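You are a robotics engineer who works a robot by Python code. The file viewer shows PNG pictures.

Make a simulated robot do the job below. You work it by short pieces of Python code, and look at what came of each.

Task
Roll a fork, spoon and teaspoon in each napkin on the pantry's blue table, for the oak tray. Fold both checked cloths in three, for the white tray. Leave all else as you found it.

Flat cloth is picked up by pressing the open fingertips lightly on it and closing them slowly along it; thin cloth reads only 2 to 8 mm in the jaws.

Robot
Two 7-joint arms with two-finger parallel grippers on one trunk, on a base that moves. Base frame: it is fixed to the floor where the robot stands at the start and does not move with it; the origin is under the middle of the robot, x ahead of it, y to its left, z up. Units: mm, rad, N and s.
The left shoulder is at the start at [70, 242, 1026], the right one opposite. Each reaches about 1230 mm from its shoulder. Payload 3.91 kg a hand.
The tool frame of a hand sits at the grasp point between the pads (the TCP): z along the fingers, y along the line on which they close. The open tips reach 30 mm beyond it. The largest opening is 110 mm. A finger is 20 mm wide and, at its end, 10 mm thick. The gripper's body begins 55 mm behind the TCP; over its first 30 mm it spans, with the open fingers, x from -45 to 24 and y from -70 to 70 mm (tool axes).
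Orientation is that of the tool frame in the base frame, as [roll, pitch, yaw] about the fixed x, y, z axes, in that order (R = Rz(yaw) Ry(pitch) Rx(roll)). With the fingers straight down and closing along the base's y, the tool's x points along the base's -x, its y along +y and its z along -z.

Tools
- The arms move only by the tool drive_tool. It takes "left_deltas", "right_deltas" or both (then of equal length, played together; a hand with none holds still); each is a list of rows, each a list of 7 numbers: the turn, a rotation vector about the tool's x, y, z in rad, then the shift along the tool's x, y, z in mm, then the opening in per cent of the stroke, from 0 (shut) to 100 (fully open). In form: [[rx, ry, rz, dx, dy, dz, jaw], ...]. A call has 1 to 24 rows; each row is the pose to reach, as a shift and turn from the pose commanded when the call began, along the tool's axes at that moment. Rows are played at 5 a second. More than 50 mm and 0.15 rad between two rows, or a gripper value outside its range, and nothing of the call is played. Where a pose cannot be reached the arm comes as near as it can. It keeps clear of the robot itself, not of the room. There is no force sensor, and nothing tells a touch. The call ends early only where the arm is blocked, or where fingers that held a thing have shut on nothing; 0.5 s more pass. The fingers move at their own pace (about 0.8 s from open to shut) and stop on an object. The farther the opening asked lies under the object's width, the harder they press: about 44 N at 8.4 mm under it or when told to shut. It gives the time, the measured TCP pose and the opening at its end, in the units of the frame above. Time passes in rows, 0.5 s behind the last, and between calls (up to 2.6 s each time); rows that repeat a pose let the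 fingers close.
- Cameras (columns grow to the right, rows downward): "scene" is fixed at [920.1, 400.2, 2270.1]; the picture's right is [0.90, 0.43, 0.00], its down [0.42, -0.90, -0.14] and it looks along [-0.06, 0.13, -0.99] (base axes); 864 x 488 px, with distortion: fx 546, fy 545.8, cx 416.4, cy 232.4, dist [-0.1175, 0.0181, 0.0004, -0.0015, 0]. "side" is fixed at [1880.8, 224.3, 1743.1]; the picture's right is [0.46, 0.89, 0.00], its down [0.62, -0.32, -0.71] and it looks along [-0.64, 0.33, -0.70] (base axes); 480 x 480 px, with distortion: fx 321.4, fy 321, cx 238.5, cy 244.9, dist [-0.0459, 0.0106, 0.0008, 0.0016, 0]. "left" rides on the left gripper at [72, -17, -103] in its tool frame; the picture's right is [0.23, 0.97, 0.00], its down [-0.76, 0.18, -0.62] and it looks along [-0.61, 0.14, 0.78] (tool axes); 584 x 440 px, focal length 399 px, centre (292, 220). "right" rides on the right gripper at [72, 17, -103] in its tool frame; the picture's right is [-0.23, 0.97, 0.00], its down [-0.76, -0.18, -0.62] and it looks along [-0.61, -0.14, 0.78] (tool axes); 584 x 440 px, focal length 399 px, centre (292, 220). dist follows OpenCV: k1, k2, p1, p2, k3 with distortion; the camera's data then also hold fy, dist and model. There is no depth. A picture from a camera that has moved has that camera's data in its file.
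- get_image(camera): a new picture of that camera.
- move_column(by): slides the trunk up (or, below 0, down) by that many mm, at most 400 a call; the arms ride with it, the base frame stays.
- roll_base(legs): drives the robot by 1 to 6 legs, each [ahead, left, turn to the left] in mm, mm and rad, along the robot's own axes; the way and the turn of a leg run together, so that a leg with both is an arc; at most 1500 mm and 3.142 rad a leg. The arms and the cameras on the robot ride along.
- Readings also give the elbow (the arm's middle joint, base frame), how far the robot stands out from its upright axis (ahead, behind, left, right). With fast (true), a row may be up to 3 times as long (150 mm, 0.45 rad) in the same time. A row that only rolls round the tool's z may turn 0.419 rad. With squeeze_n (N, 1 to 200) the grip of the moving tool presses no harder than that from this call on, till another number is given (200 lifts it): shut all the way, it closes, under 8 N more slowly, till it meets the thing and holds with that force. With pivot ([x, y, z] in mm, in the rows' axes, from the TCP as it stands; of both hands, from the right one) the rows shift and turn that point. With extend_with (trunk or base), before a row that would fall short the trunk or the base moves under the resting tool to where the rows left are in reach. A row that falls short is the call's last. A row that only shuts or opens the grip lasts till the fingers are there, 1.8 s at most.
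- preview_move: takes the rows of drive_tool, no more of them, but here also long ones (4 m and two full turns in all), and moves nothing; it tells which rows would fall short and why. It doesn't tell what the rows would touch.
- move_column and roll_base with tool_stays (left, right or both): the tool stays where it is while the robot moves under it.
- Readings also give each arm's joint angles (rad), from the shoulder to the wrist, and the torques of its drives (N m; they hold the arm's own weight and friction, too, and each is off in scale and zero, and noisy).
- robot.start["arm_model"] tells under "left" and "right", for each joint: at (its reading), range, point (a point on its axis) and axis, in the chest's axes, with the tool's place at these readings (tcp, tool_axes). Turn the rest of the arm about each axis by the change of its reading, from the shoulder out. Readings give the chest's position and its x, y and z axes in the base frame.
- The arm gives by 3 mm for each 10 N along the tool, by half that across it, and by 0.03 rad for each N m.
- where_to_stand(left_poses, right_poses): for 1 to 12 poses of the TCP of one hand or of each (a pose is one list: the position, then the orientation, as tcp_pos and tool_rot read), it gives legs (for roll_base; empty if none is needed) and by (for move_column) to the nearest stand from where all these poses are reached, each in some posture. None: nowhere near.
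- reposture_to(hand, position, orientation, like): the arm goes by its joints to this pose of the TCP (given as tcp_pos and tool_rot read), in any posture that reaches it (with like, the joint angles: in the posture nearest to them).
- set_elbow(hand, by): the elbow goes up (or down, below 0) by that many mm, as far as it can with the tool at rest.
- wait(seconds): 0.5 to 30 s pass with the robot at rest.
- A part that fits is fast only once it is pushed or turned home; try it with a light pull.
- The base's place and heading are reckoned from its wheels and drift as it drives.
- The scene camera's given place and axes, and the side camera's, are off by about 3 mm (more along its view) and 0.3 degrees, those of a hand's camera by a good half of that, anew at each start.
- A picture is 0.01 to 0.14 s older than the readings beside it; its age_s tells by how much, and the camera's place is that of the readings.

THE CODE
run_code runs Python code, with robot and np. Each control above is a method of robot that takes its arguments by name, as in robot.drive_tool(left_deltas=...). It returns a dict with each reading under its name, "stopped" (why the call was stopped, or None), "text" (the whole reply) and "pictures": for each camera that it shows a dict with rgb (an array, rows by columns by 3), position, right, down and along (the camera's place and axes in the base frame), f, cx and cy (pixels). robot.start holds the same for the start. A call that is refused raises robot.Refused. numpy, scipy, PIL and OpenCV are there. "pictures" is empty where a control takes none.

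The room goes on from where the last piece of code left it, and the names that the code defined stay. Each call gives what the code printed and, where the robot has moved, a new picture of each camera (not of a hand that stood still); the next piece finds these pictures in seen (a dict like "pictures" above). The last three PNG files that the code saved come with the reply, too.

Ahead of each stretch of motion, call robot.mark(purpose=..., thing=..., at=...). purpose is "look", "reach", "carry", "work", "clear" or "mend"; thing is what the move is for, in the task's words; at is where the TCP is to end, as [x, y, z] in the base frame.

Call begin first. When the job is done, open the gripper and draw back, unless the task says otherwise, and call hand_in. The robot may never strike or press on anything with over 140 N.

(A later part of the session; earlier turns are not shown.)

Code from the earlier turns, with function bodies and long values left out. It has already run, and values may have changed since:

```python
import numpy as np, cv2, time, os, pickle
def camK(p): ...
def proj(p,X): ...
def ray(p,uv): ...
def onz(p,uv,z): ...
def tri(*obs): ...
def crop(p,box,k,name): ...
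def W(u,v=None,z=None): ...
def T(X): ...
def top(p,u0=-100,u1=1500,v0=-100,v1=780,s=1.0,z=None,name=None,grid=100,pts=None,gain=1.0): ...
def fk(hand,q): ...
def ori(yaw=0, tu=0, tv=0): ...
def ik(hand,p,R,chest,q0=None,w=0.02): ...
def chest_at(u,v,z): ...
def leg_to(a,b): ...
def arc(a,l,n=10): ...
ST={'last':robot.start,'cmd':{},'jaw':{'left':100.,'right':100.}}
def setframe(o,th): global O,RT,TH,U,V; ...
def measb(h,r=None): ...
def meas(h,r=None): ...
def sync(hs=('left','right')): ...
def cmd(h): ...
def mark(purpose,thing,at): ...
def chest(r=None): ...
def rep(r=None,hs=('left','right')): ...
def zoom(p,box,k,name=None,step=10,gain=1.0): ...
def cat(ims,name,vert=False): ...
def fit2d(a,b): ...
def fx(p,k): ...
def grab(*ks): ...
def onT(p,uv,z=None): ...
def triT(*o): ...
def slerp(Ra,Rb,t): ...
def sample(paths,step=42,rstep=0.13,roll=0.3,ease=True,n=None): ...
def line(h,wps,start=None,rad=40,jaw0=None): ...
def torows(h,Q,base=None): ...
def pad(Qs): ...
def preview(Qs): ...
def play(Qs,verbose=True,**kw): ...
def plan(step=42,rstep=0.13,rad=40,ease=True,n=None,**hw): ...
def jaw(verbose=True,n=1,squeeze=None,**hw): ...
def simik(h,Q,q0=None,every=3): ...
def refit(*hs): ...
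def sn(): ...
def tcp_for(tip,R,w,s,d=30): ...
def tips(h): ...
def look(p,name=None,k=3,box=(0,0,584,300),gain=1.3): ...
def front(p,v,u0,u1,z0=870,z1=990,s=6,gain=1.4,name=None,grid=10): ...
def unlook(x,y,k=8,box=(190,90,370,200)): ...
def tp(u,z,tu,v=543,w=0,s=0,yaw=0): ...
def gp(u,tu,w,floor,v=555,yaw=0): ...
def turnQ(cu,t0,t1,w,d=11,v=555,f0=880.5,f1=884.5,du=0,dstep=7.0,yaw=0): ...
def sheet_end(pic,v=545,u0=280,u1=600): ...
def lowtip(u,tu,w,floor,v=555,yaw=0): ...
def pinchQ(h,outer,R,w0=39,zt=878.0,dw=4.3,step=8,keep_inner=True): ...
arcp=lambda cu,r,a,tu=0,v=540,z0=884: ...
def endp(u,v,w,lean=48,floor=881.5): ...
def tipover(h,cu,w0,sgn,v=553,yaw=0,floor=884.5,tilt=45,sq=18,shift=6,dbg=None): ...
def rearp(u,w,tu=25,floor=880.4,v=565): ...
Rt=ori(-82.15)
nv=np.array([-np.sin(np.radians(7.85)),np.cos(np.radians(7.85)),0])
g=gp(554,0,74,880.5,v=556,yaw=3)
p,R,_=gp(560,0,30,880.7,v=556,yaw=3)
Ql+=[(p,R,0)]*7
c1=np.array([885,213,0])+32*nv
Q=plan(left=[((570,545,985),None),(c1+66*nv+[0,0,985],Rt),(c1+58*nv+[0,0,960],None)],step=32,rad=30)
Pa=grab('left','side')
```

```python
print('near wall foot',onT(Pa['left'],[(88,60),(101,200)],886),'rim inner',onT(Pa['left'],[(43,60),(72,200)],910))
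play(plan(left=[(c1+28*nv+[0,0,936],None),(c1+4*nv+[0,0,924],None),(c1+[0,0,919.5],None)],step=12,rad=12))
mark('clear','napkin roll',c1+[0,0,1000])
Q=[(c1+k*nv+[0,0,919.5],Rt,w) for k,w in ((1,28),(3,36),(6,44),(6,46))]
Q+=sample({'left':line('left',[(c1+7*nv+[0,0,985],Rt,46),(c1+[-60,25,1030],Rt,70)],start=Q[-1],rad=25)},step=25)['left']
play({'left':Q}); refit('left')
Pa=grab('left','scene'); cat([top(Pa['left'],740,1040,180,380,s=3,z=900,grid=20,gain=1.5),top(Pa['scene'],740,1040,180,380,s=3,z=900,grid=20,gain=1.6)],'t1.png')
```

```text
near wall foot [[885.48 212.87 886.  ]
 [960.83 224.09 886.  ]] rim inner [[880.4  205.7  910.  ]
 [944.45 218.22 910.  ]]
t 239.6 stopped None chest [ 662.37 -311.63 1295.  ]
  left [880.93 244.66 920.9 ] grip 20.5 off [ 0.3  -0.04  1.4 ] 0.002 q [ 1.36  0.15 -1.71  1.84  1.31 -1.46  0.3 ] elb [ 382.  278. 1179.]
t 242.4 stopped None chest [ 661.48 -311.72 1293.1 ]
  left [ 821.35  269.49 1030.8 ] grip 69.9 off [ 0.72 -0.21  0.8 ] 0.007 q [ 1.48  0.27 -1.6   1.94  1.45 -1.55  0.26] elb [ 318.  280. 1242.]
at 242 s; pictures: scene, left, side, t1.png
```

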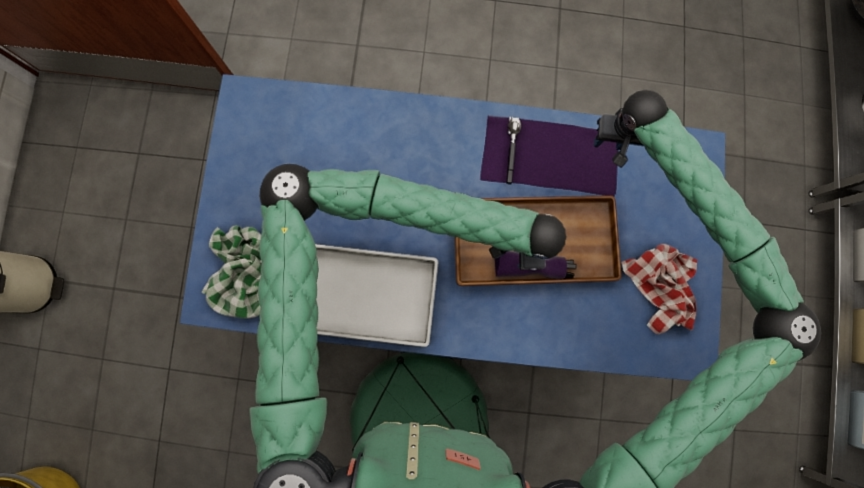

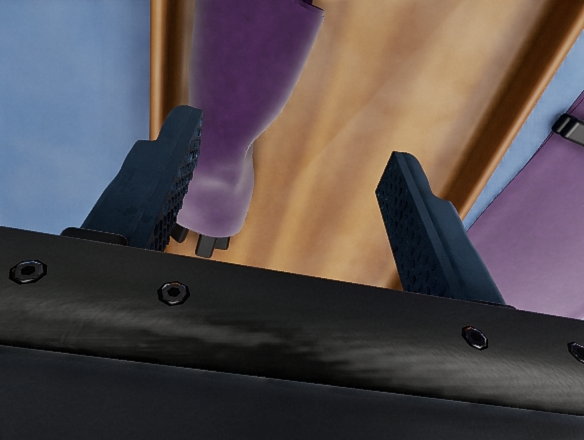

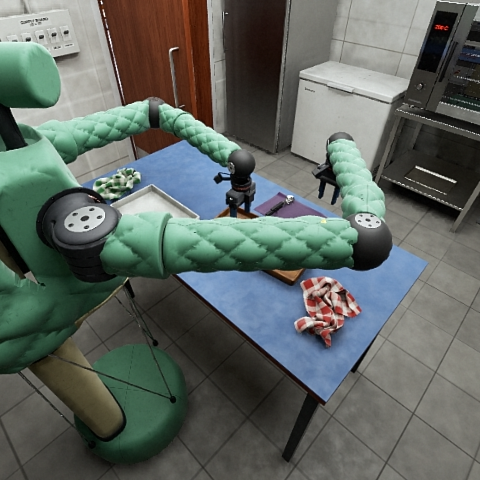

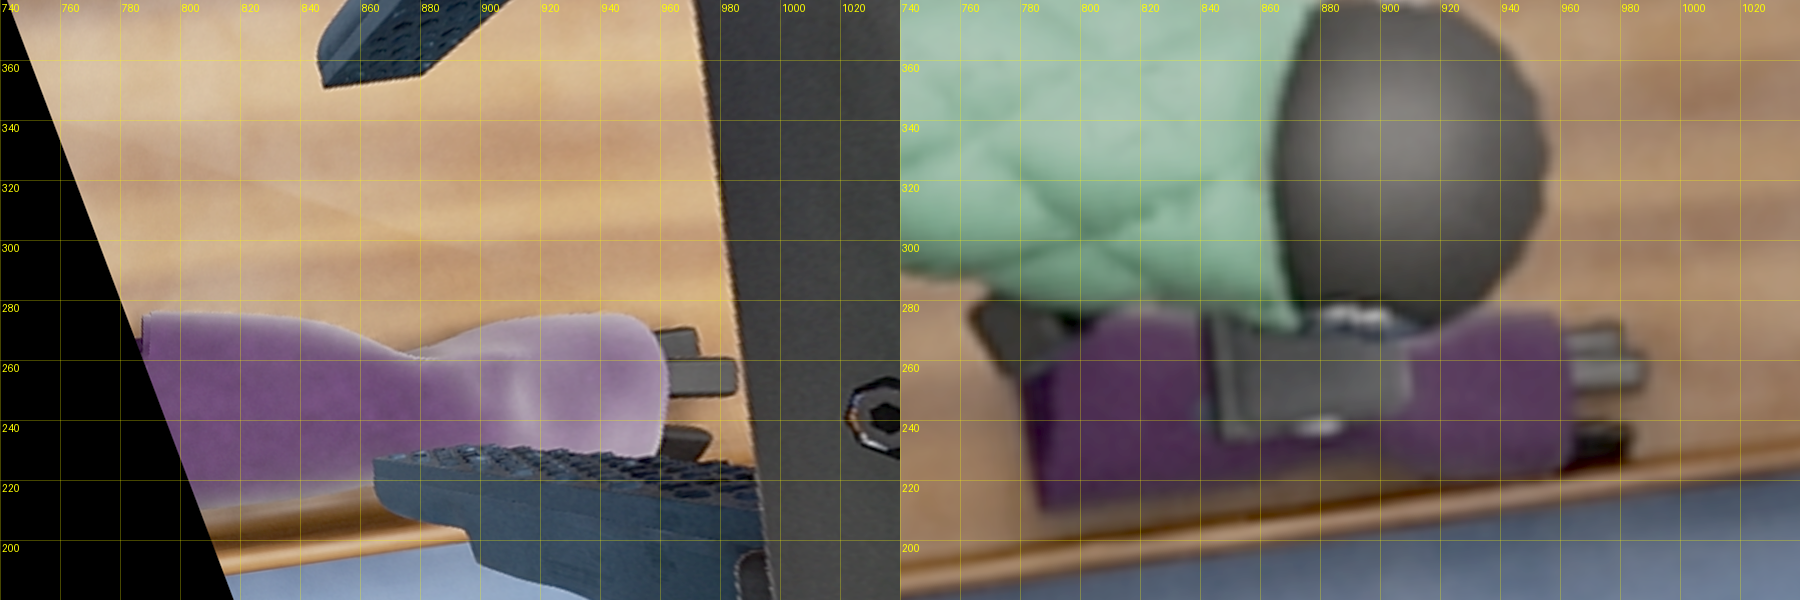

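```python
Rp=ori(0,-4); pp=tcp_for((714,532,880),Rp,36,1)
mark('reach','napkin',pp)
Q=plan(left=[((790,320,985),ori(0,0,-45),110)],right=[(pp+[0,0,110],Rp,36),(pp+[0,0,18],None)],step=40,rad=50)
preview(Q); play(Q); refit('left','right')
Pa=grab('left','right'); front(Pa['left'],455,690,860,870,960,s=7,gain=1.8,name='t1.png'); top(Pa['right'],660,840,470,630,s=5,z=883,grid=20,name='t2.png')
```

```text
every row is in reach
t 245.5 stopped None chest [ 658.94 -311.09 1294.7 ]
  left [789.66 320.08 984.5 ] grip 107.9 off [-0.34  0.08 -0.5 ] 0.002 q [ 1.27  0.32 -1.64  2.09  0.46 -1.74  1.73] elb [ 294.  253. 1136.]
  right [729.77 532.06 929.2 ] grip 38.0 off [-0.09  0.06  0.02] 0.003 q [ 1.48  0.45 -1.74  1.48  1.45 -1.41  1.03] elb [1112.  236. 1241.]
at 246 s; pictures: scene, right, left, side, t1.png, t2.png
```

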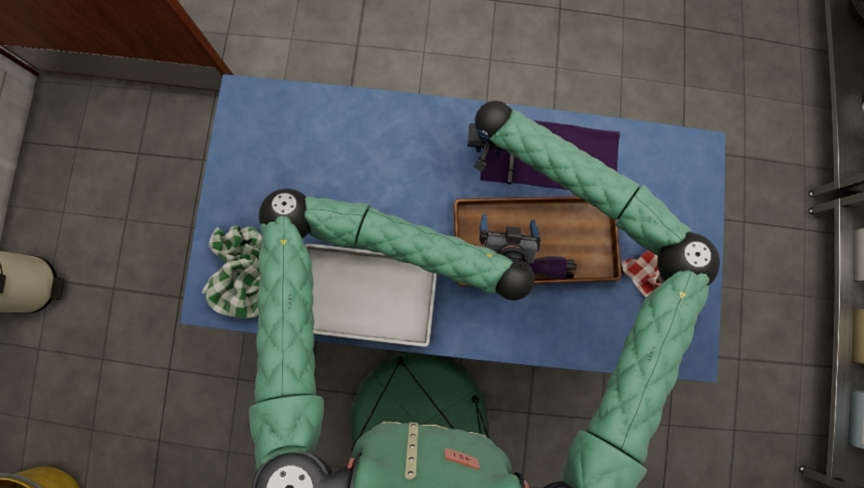

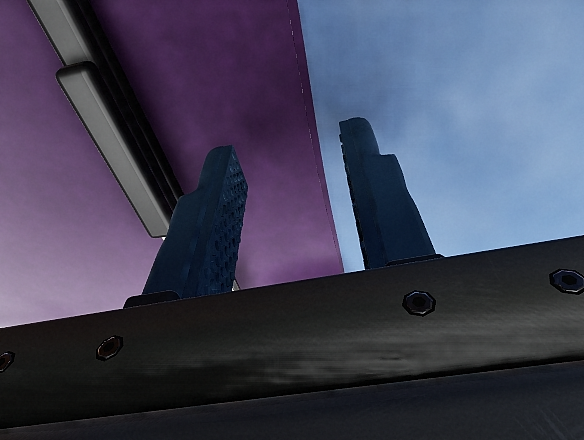

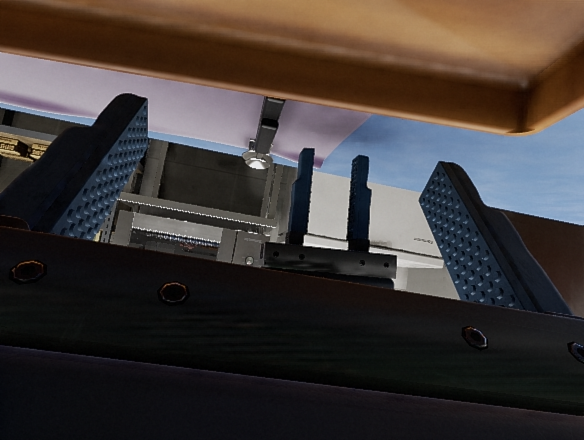

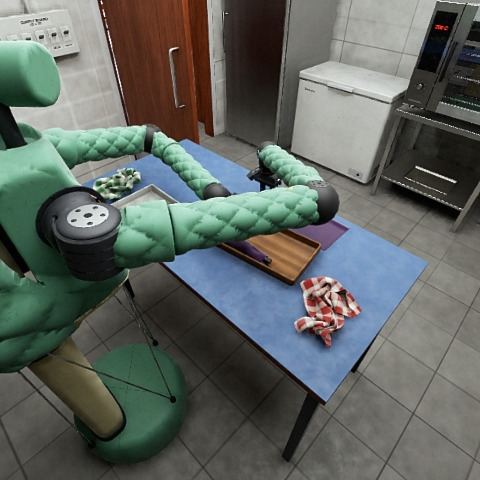

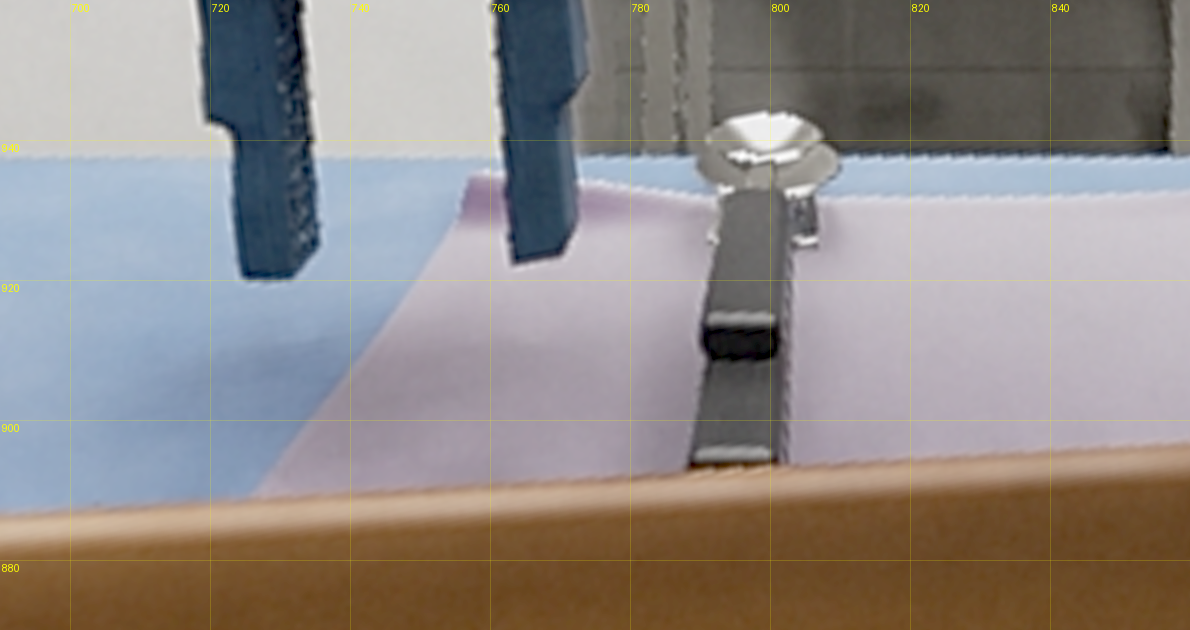

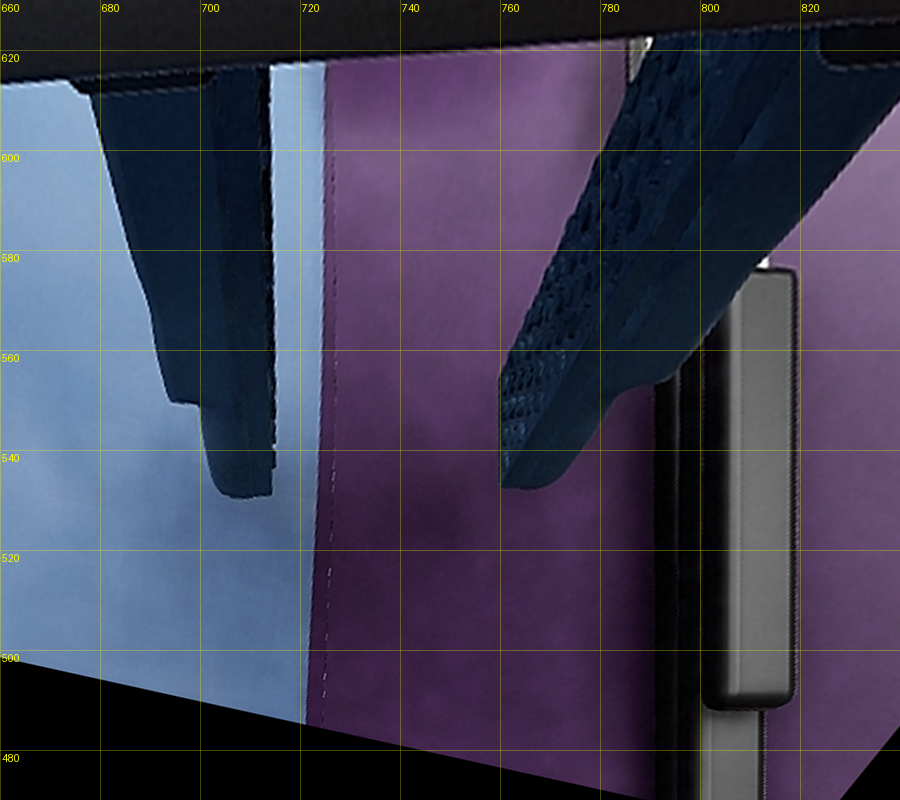

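```python
r=play({'right':pinchQ('right',(717.5,532),Rp,w0=35,zt=878.3)},squeeze_n=25); print(tips('right'))
mark('work','napkin',tp(812,908,45,532)[0])
play(plan(right=[tp(758,908,2,532),tp(776,925,14,532),tp(796,927,28,532)],step=10,rad=12))
Pa=grab('left'); cat([front(Pa['left'],455,730,860,880,970,s=7,gain=1.8)],'t1.png')
```

```text
t 249.1 stopped None chest [ 659.01 -311.76 1294.7 ]
  right [743.85 532.03 911.2 ] grip 3.1 off [0.21 0.03 1.7 ] 0.001 q [ 1.45  0.46 -1.74  1.47  1.44 -1.39  1.02] elb [1121.  231. 1229.]
(array([744.36, 532.03, 881.16]), array([747.45, 532.03, 881.38]))
t 251.7 stopped None chest [ 660.18 -311.77 1295.1 ]
  right [809.67 532.2  953.6 ] grip 2.9 off [-0.41  0.2   0.11] 0.006 q [ 1.32  0.7  -1.51  1.54  1.74 -1.12  0.72] elb [1232.  155. 1192.]
at 252 s; pictures: scene, right, side, t1.png
```

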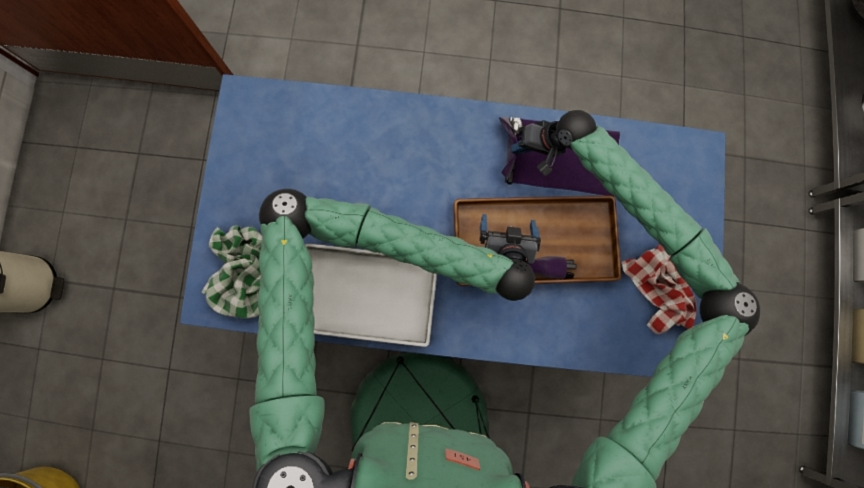

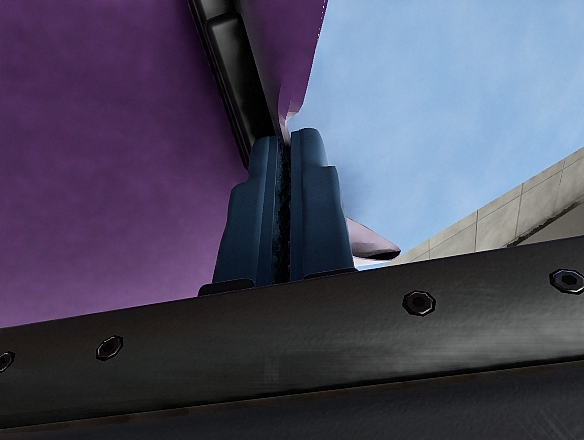

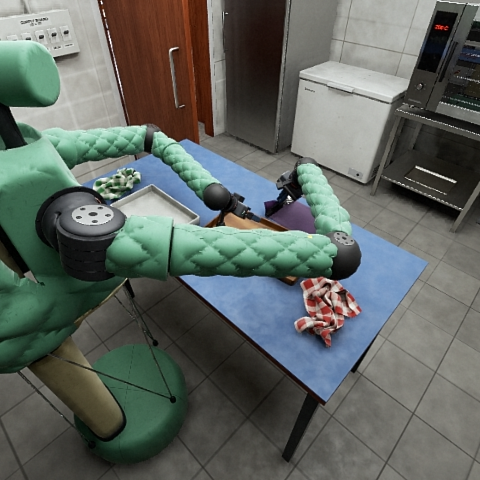

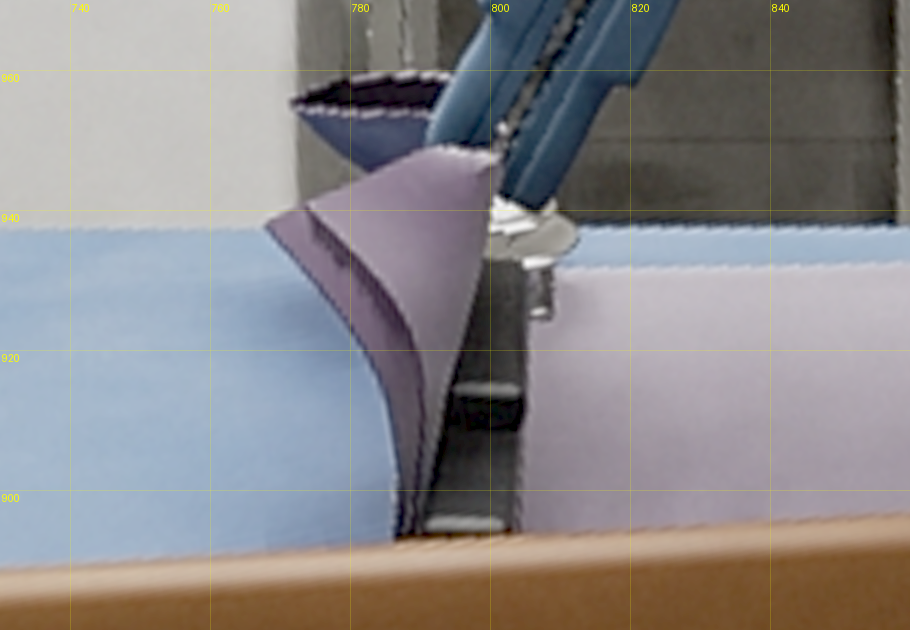

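```python
play(plan(right=[tp(816,924,45,532),tp(834,908,60,532)],step=8,rad=10))
Pa=grab('left','scene'); cat([front(Pa['left'],455,750,880,880,970,s=7,gain=1.8),top(Pa['scene'],740,920,430,660,s=3,z=900,grid=20,gain=1.8)],'t1.png')
```

```text
t 254.1 stopped None chest [ 661.12 -312.12 1295.  ]
  right [860.37 531.29 922.7 ] grip 2.9 off [ 0.38 -0.71 -0.3 ] 0.005 q [ 1.02  0.78 -1.22  1.43  2.21 -1.02  0.21] elb [1264.   87. 1093.]
at 255 s; pictures: scene, right, side, t1.png
```

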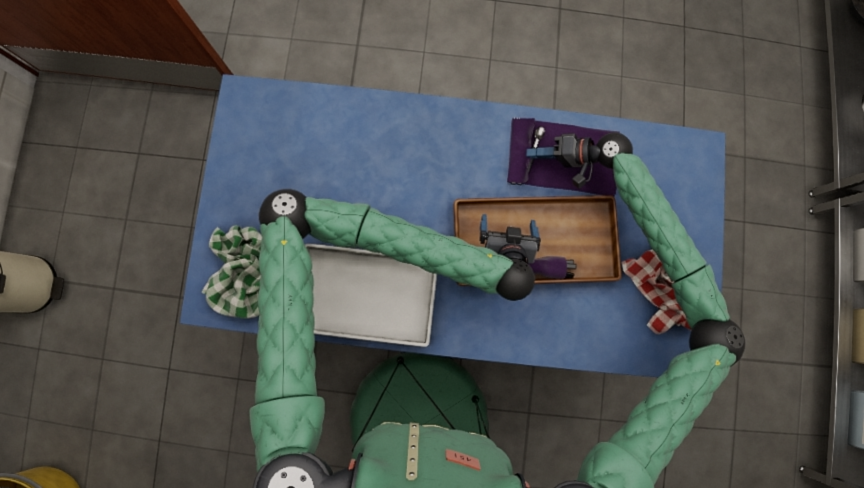

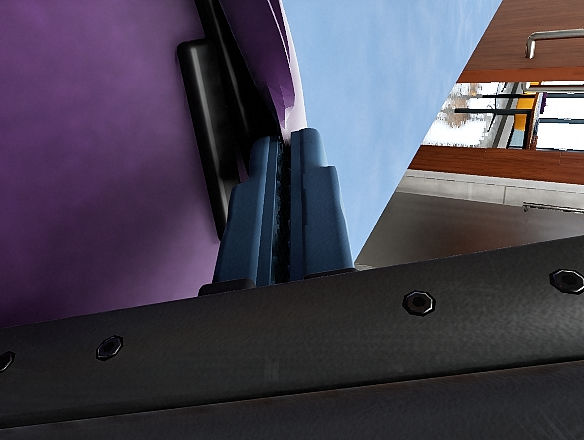

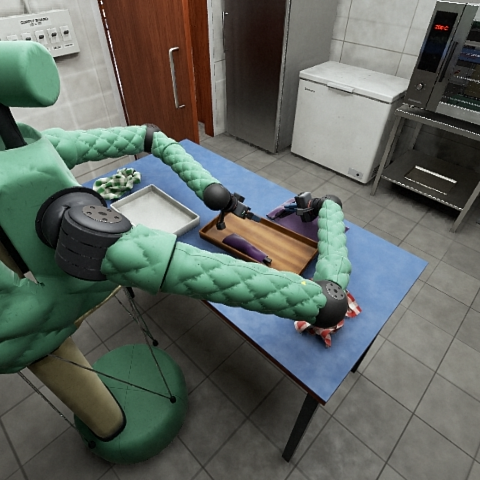

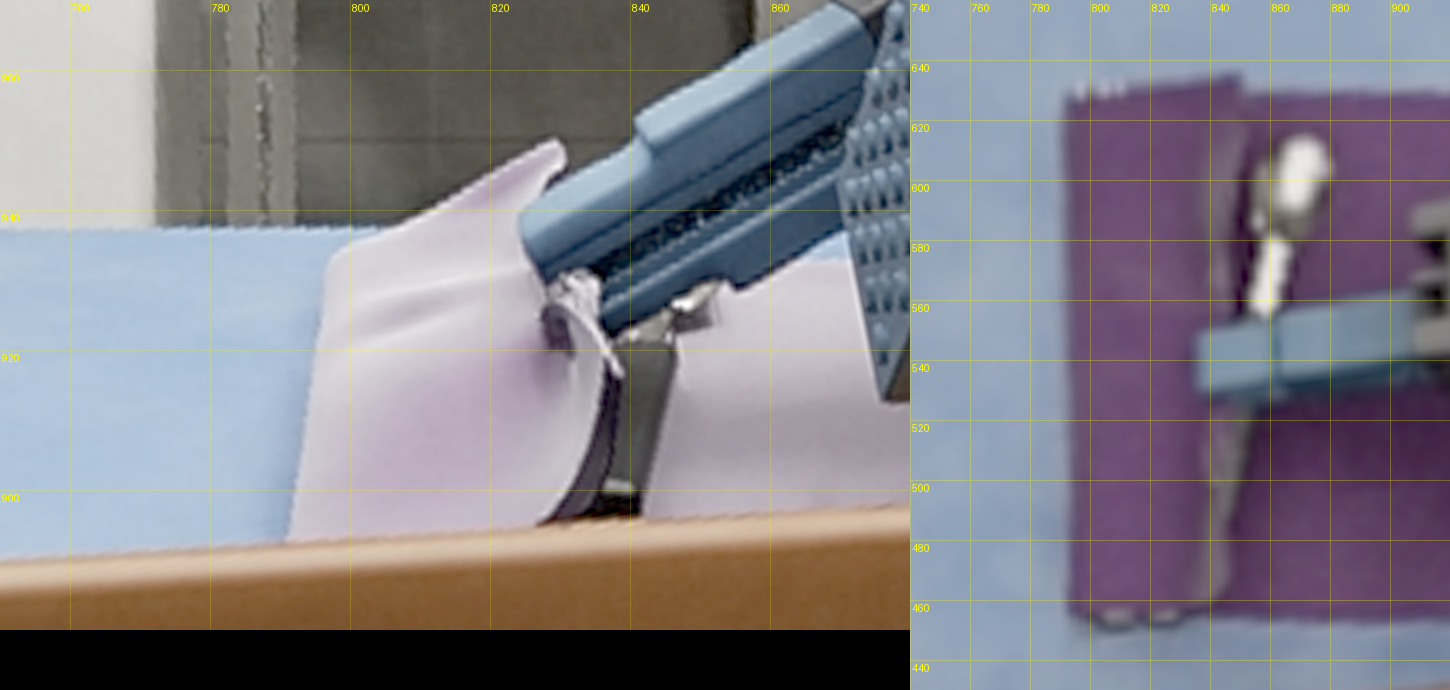

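```python
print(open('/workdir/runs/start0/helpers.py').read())
Pa=grab('left','right','scene','side')
rep()
```

```text
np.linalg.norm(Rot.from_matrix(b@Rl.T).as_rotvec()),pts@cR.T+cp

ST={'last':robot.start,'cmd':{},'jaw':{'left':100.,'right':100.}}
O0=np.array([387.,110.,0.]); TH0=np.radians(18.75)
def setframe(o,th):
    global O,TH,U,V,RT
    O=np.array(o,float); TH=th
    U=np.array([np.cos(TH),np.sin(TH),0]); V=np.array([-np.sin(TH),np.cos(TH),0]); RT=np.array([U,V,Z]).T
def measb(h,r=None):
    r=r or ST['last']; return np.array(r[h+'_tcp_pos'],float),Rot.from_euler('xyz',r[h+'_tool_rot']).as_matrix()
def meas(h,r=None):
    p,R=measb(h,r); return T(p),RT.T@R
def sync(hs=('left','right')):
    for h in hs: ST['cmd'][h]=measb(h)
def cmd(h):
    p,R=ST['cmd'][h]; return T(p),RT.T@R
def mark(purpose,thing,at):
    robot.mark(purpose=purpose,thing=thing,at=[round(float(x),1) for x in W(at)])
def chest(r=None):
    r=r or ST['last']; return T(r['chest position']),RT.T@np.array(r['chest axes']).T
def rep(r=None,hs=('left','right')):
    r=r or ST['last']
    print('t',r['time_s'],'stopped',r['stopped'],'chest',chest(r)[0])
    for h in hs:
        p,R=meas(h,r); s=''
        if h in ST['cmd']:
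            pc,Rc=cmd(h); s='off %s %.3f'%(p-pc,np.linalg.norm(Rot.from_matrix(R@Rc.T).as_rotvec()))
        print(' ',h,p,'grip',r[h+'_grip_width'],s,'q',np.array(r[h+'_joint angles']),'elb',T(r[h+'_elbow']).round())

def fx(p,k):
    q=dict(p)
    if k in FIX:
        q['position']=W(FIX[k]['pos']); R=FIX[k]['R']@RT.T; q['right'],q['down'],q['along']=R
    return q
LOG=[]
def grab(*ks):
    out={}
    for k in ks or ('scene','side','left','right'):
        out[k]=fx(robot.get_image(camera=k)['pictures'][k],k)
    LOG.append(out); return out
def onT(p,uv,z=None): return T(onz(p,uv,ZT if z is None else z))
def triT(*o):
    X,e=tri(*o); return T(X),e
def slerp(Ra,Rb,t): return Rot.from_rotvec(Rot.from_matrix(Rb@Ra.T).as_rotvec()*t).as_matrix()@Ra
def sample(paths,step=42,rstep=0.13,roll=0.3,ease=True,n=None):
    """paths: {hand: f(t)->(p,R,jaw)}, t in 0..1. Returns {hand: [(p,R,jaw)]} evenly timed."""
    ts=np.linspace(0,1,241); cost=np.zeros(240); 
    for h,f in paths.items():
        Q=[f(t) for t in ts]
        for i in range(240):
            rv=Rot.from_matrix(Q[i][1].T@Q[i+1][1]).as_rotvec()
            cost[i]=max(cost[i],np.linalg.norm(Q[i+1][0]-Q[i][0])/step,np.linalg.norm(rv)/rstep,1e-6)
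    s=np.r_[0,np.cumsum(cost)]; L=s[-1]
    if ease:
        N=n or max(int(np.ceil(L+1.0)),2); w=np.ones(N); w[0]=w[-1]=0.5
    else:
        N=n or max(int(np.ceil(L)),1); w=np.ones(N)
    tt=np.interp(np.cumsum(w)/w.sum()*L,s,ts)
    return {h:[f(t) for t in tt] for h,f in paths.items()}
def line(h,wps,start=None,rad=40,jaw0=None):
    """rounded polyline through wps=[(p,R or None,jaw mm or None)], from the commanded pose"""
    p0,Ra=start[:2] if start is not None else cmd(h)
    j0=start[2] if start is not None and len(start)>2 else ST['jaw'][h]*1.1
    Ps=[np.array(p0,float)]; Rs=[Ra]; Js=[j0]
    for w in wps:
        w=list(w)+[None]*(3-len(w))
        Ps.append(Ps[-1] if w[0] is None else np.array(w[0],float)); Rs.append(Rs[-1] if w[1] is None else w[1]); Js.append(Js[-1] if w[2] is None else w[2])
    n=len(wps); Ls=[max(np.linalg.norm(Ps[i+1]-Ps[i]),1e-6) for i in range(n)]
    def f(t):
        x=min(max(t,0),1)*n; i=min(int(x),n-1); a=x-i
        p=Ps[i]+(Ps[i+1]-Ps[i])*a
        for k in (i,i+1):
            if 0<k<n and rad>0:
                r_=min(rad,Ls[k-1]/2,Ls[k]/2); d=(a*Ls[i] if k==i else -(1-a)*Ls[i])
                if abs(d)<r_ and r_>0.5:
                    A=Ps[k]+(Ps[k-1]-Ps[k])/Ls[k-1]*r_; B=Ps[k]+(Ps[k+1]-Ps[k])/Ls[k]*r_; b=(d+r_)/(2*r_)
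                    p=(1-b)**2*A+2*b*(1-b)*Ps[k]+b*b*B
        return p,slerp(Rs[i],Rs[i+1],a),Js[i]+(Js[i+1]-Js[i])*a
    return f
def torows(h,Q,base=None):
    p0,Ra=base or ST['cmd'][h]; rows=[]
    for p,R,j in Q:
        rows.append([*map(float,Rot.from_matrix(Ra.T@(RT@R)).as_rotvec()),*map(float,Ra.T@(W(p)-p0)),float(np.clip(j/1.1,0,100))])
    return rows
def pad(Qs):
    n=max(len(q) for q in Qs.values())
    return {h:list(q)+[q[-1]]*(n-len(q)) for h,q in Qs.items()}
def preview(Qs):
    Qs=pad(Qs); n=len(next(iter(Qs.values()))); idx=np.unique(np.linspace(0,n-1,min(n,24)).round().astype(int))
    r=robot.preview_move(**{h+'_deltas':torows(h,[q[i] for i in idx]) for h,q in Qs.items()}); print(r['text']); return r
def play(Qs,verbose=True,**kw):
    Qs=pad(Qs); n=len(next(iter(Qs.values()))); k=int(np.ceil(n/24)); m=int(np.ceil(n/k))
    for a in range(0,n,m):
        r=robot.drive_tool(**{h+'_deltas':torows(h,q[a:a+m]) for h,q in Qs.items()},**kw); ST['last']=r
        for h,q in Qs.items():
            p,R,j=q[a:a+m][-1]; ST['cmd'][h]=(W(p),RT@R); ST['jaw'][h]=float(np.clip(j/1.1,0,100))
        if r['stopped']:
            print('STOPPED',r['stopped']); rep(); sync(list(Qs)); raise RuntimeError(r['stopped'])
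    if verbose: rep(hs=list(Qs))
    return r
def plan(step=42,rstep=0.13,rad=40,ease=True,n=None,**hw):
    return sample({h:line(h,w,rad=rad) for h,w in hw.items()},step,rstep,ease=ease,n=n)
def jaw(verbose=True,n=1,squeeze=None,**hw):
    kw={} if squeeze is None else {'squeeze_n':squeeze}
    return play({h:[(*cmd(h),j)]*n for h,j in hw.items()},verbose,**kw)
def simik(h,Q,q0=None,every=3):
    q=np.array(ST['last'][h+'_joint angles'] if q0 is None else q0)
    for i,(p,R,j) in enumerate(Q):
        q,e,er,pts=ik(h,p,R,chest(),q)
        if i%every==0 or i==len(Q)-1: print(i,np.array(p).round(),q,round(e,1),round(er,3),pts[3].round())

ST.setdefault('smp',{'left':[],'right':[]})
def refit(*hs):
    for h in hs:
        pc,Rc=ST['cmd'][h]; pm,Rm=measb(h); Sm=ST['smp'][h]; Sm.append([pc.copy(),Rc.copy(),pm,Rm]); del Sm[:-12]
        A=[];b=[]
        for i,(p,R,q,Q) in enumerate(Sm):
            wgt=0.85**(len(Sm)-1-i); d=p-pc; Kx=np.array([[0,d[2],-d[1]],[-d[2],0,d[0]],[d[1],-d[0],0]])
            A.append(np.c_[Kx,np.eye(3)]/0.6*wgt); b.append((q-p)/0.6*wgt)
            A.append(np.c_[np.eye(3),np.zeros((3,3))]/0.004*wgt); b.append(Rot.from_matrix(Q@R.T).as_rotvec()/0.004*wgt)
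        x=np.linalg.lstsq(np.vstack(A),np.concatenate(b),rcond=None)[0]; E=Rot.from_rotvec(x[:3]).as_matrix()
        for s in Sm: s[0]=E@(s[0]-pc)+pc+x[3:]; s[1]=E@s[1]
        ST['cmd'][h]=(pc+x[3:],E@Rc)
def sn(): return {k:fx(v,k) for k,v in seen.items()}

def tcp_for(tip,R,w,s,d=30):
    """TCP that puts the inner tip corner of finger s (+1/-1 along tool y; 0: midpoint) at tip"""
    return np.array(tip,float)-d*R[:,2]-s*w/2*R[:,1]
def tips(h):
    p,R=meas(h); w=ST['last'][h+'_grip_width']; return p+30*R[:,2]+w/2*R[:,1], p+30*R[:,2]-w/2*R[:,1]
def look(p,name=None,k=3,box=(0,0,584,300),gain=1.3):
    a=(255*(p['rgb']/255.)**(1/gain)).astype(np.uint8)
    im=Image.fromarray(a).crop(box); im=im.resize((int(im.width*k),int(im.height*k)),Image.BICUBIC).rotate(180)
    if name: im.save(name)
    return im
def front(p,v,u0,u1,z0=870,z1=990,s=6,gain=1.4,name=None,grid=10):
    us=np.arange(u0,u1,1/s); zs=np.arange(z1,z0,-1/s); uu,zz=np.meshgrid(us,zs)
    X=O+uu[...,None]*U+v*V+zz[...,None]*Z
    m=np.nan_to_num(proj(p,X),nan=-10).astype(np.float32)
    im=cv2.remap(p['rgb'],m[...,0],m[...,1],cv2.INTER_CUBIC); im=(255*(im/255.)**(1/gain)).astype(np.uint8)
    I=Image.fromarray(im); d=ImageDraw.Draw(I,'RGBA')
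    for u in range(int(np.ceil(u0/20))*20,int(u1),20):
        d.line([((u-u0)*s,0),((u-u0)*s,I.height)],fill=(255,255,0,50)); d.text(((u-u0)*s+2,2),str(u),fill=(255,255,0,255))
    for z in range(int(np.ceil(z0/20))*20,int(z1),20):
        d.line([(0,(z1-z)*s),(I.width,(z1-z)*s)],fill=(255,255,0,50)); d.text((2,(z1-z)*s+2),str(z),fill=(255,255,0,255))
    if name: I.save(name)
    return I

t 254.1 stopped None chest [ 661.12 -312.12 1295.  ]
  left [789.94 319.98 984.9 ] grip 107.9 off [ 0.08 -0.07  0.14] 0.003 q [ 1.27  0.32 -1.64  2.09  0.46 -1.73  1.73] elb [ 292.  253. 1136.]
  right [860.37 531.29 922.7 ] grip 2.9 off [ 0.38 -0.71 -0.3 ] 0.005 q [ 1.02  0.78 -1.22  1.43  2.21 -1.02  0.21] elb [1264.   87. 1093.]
at 255 s; pictures: none, as the robot has not moved
```

```python
look(Pa['left'],'a.png',k=2,box=(0,0,584,440))
look(Pa['right'],'b.png',k=2,box=(0,0,584,440))
top(Pa['scene'],700,1150,380,680,s=2.5,name='c.png')
```

```text
at 255 s; pictures: a.png, b.png, c.png
```

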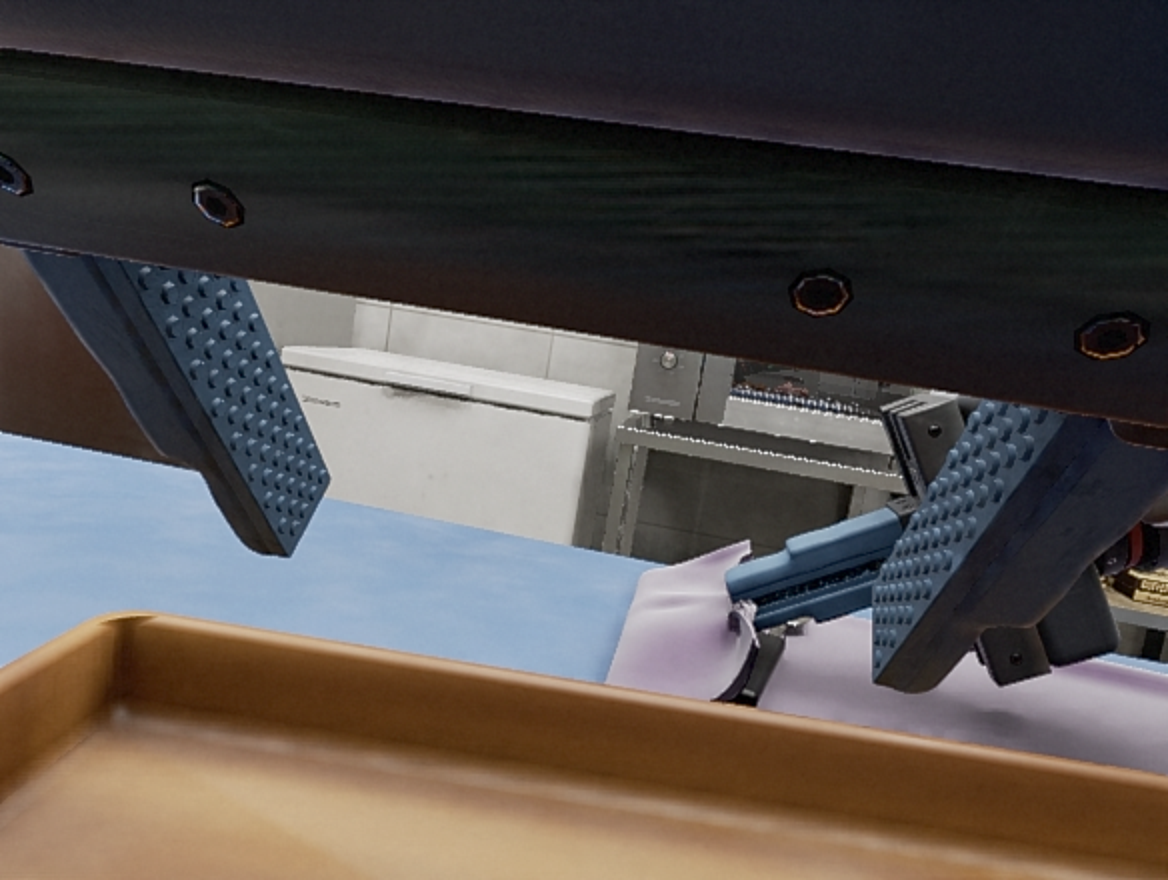

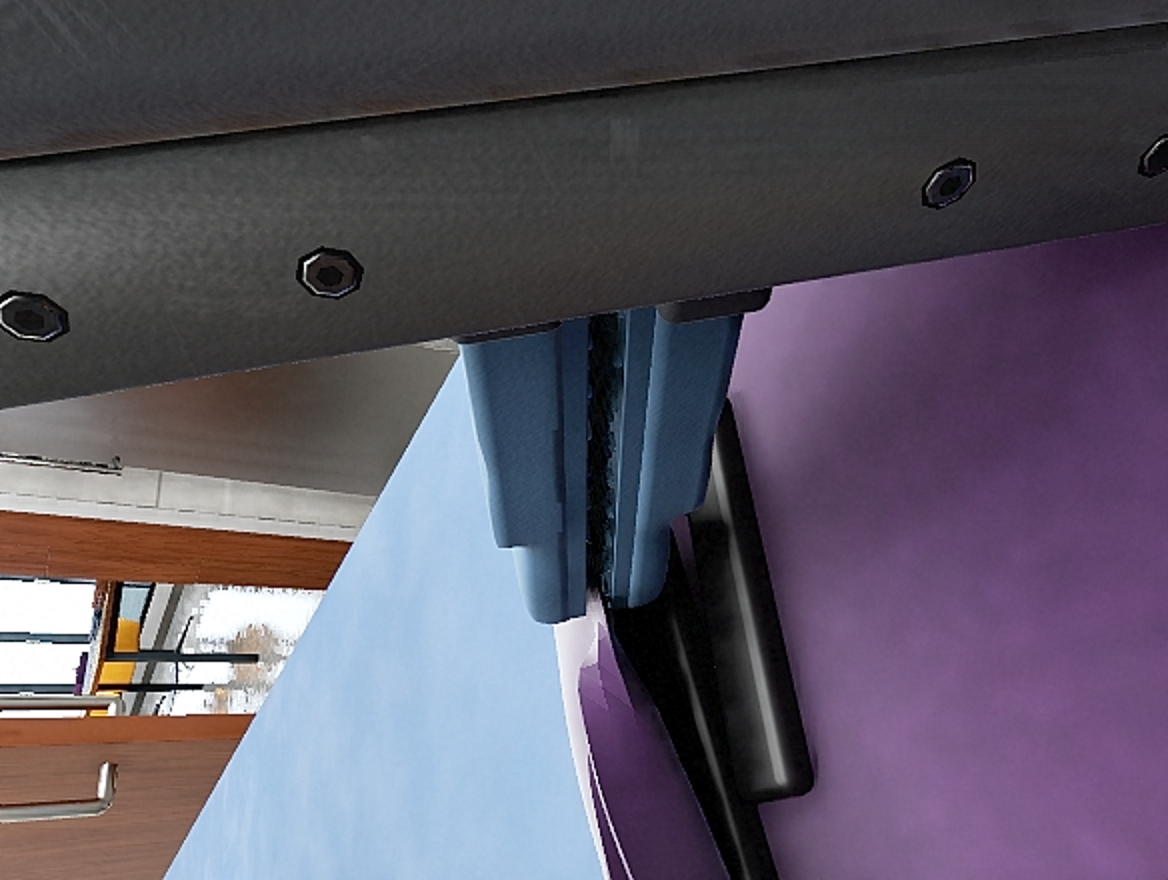

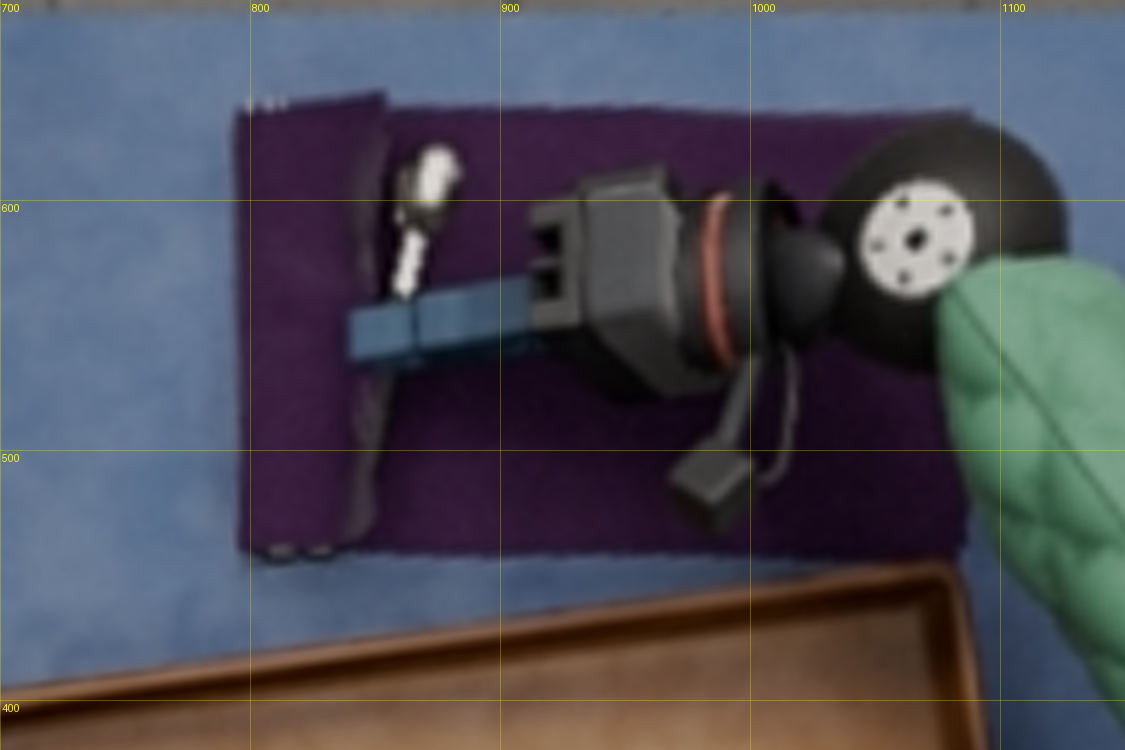

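```python
print(tips('right'), cmd('right')[0])
mark('work','napkin 2: flap over the teaspoon',tp(868,908,55,532)[0])
Qs=plan(step=7,rstep=0.06,rad=12,right=[tp(838,922,55,532),tp(856,922,52,532),tp(868,908,50,532)])
play(Qs)
Pa=grab('left','right','scene')
cat([front(Pa['left'],500,770,930,870,960,s=6),look(Pa['right'],k=1.6,box=(0,0,584,340))],'a.png',vert=True)
top(Pa['scene'],740,1120,420,680,s=3,name='c.png',gain=1.4)
```

```text
(array([833.64, 531.29, 908.99]), array([835.09, 531.28, 906.48])) [859.98 532.   923.  ]
t 256.4 stopped None chest [ 661.27 -312.28 1294.  ]
  right [890.98 531.81 927.4 ] grip 2.9 off [ 0.   -0.19  0.12] 0.005 q [ 1.11  0.82 -1.3   1.46  2.09 -1.04  0.31] elb [1279.   90. 1127.]
at 257 s; pictures: scene, right, side, a.png, c.png
```

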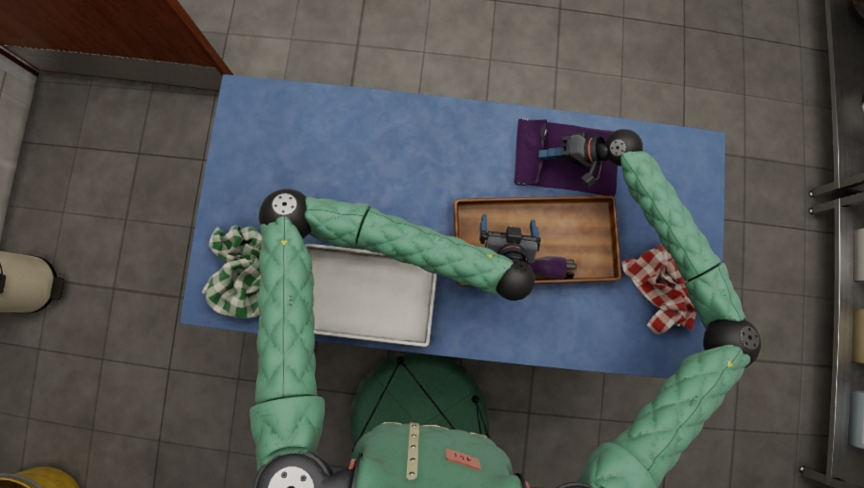

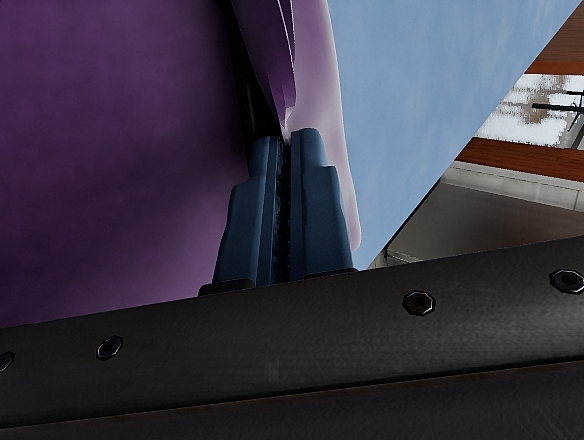

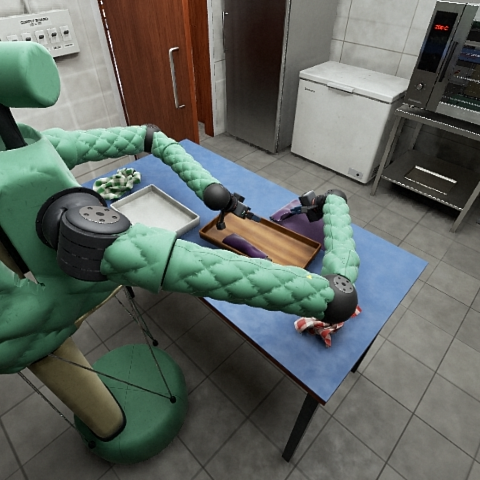

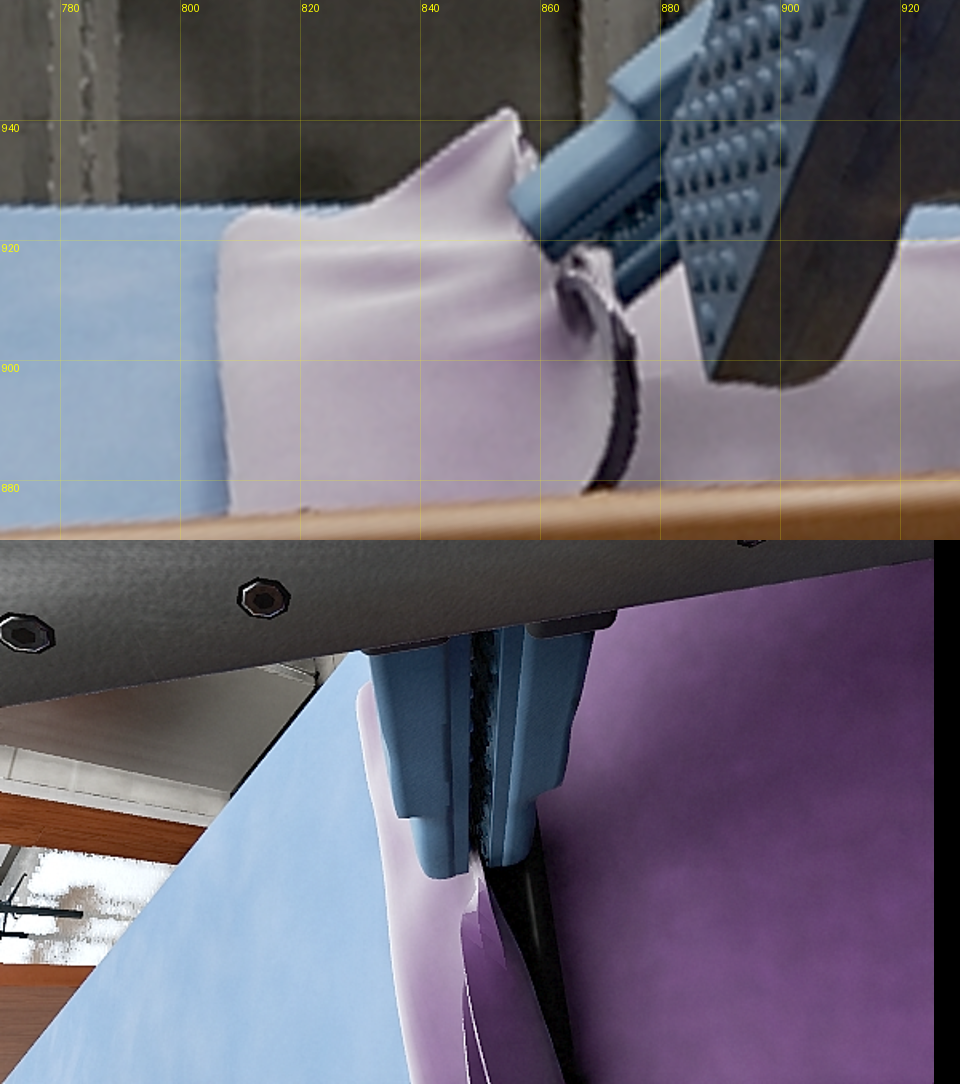

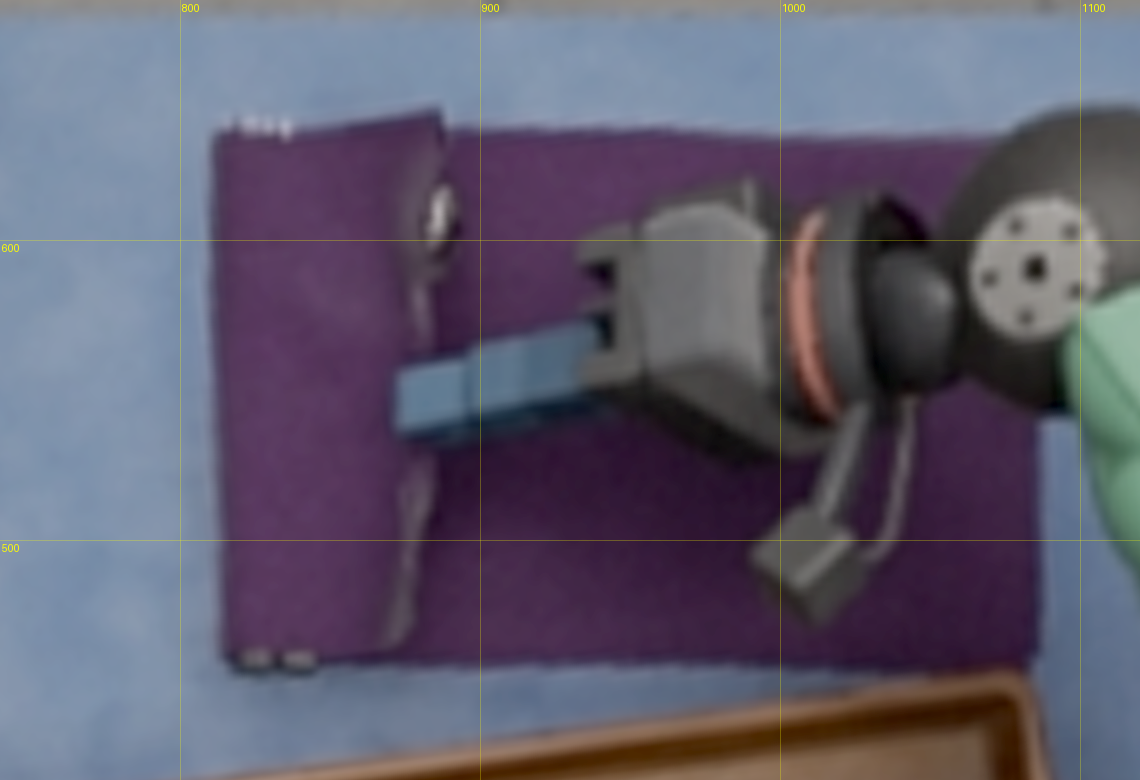

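```python
top(Pa['right'],800,920,440,600,s=7,z=888,grid=10,name='a.png',gain=2.2)
zoom(Pa['right'],(200,0,380,220),5,'b.png',gain=2.4)
zoom(Pa['scene'],(505,110,575,195),12,'c.png',gain=1.5)
```

```text
at 257 s; pictures: a.png, b.png, c.png
```

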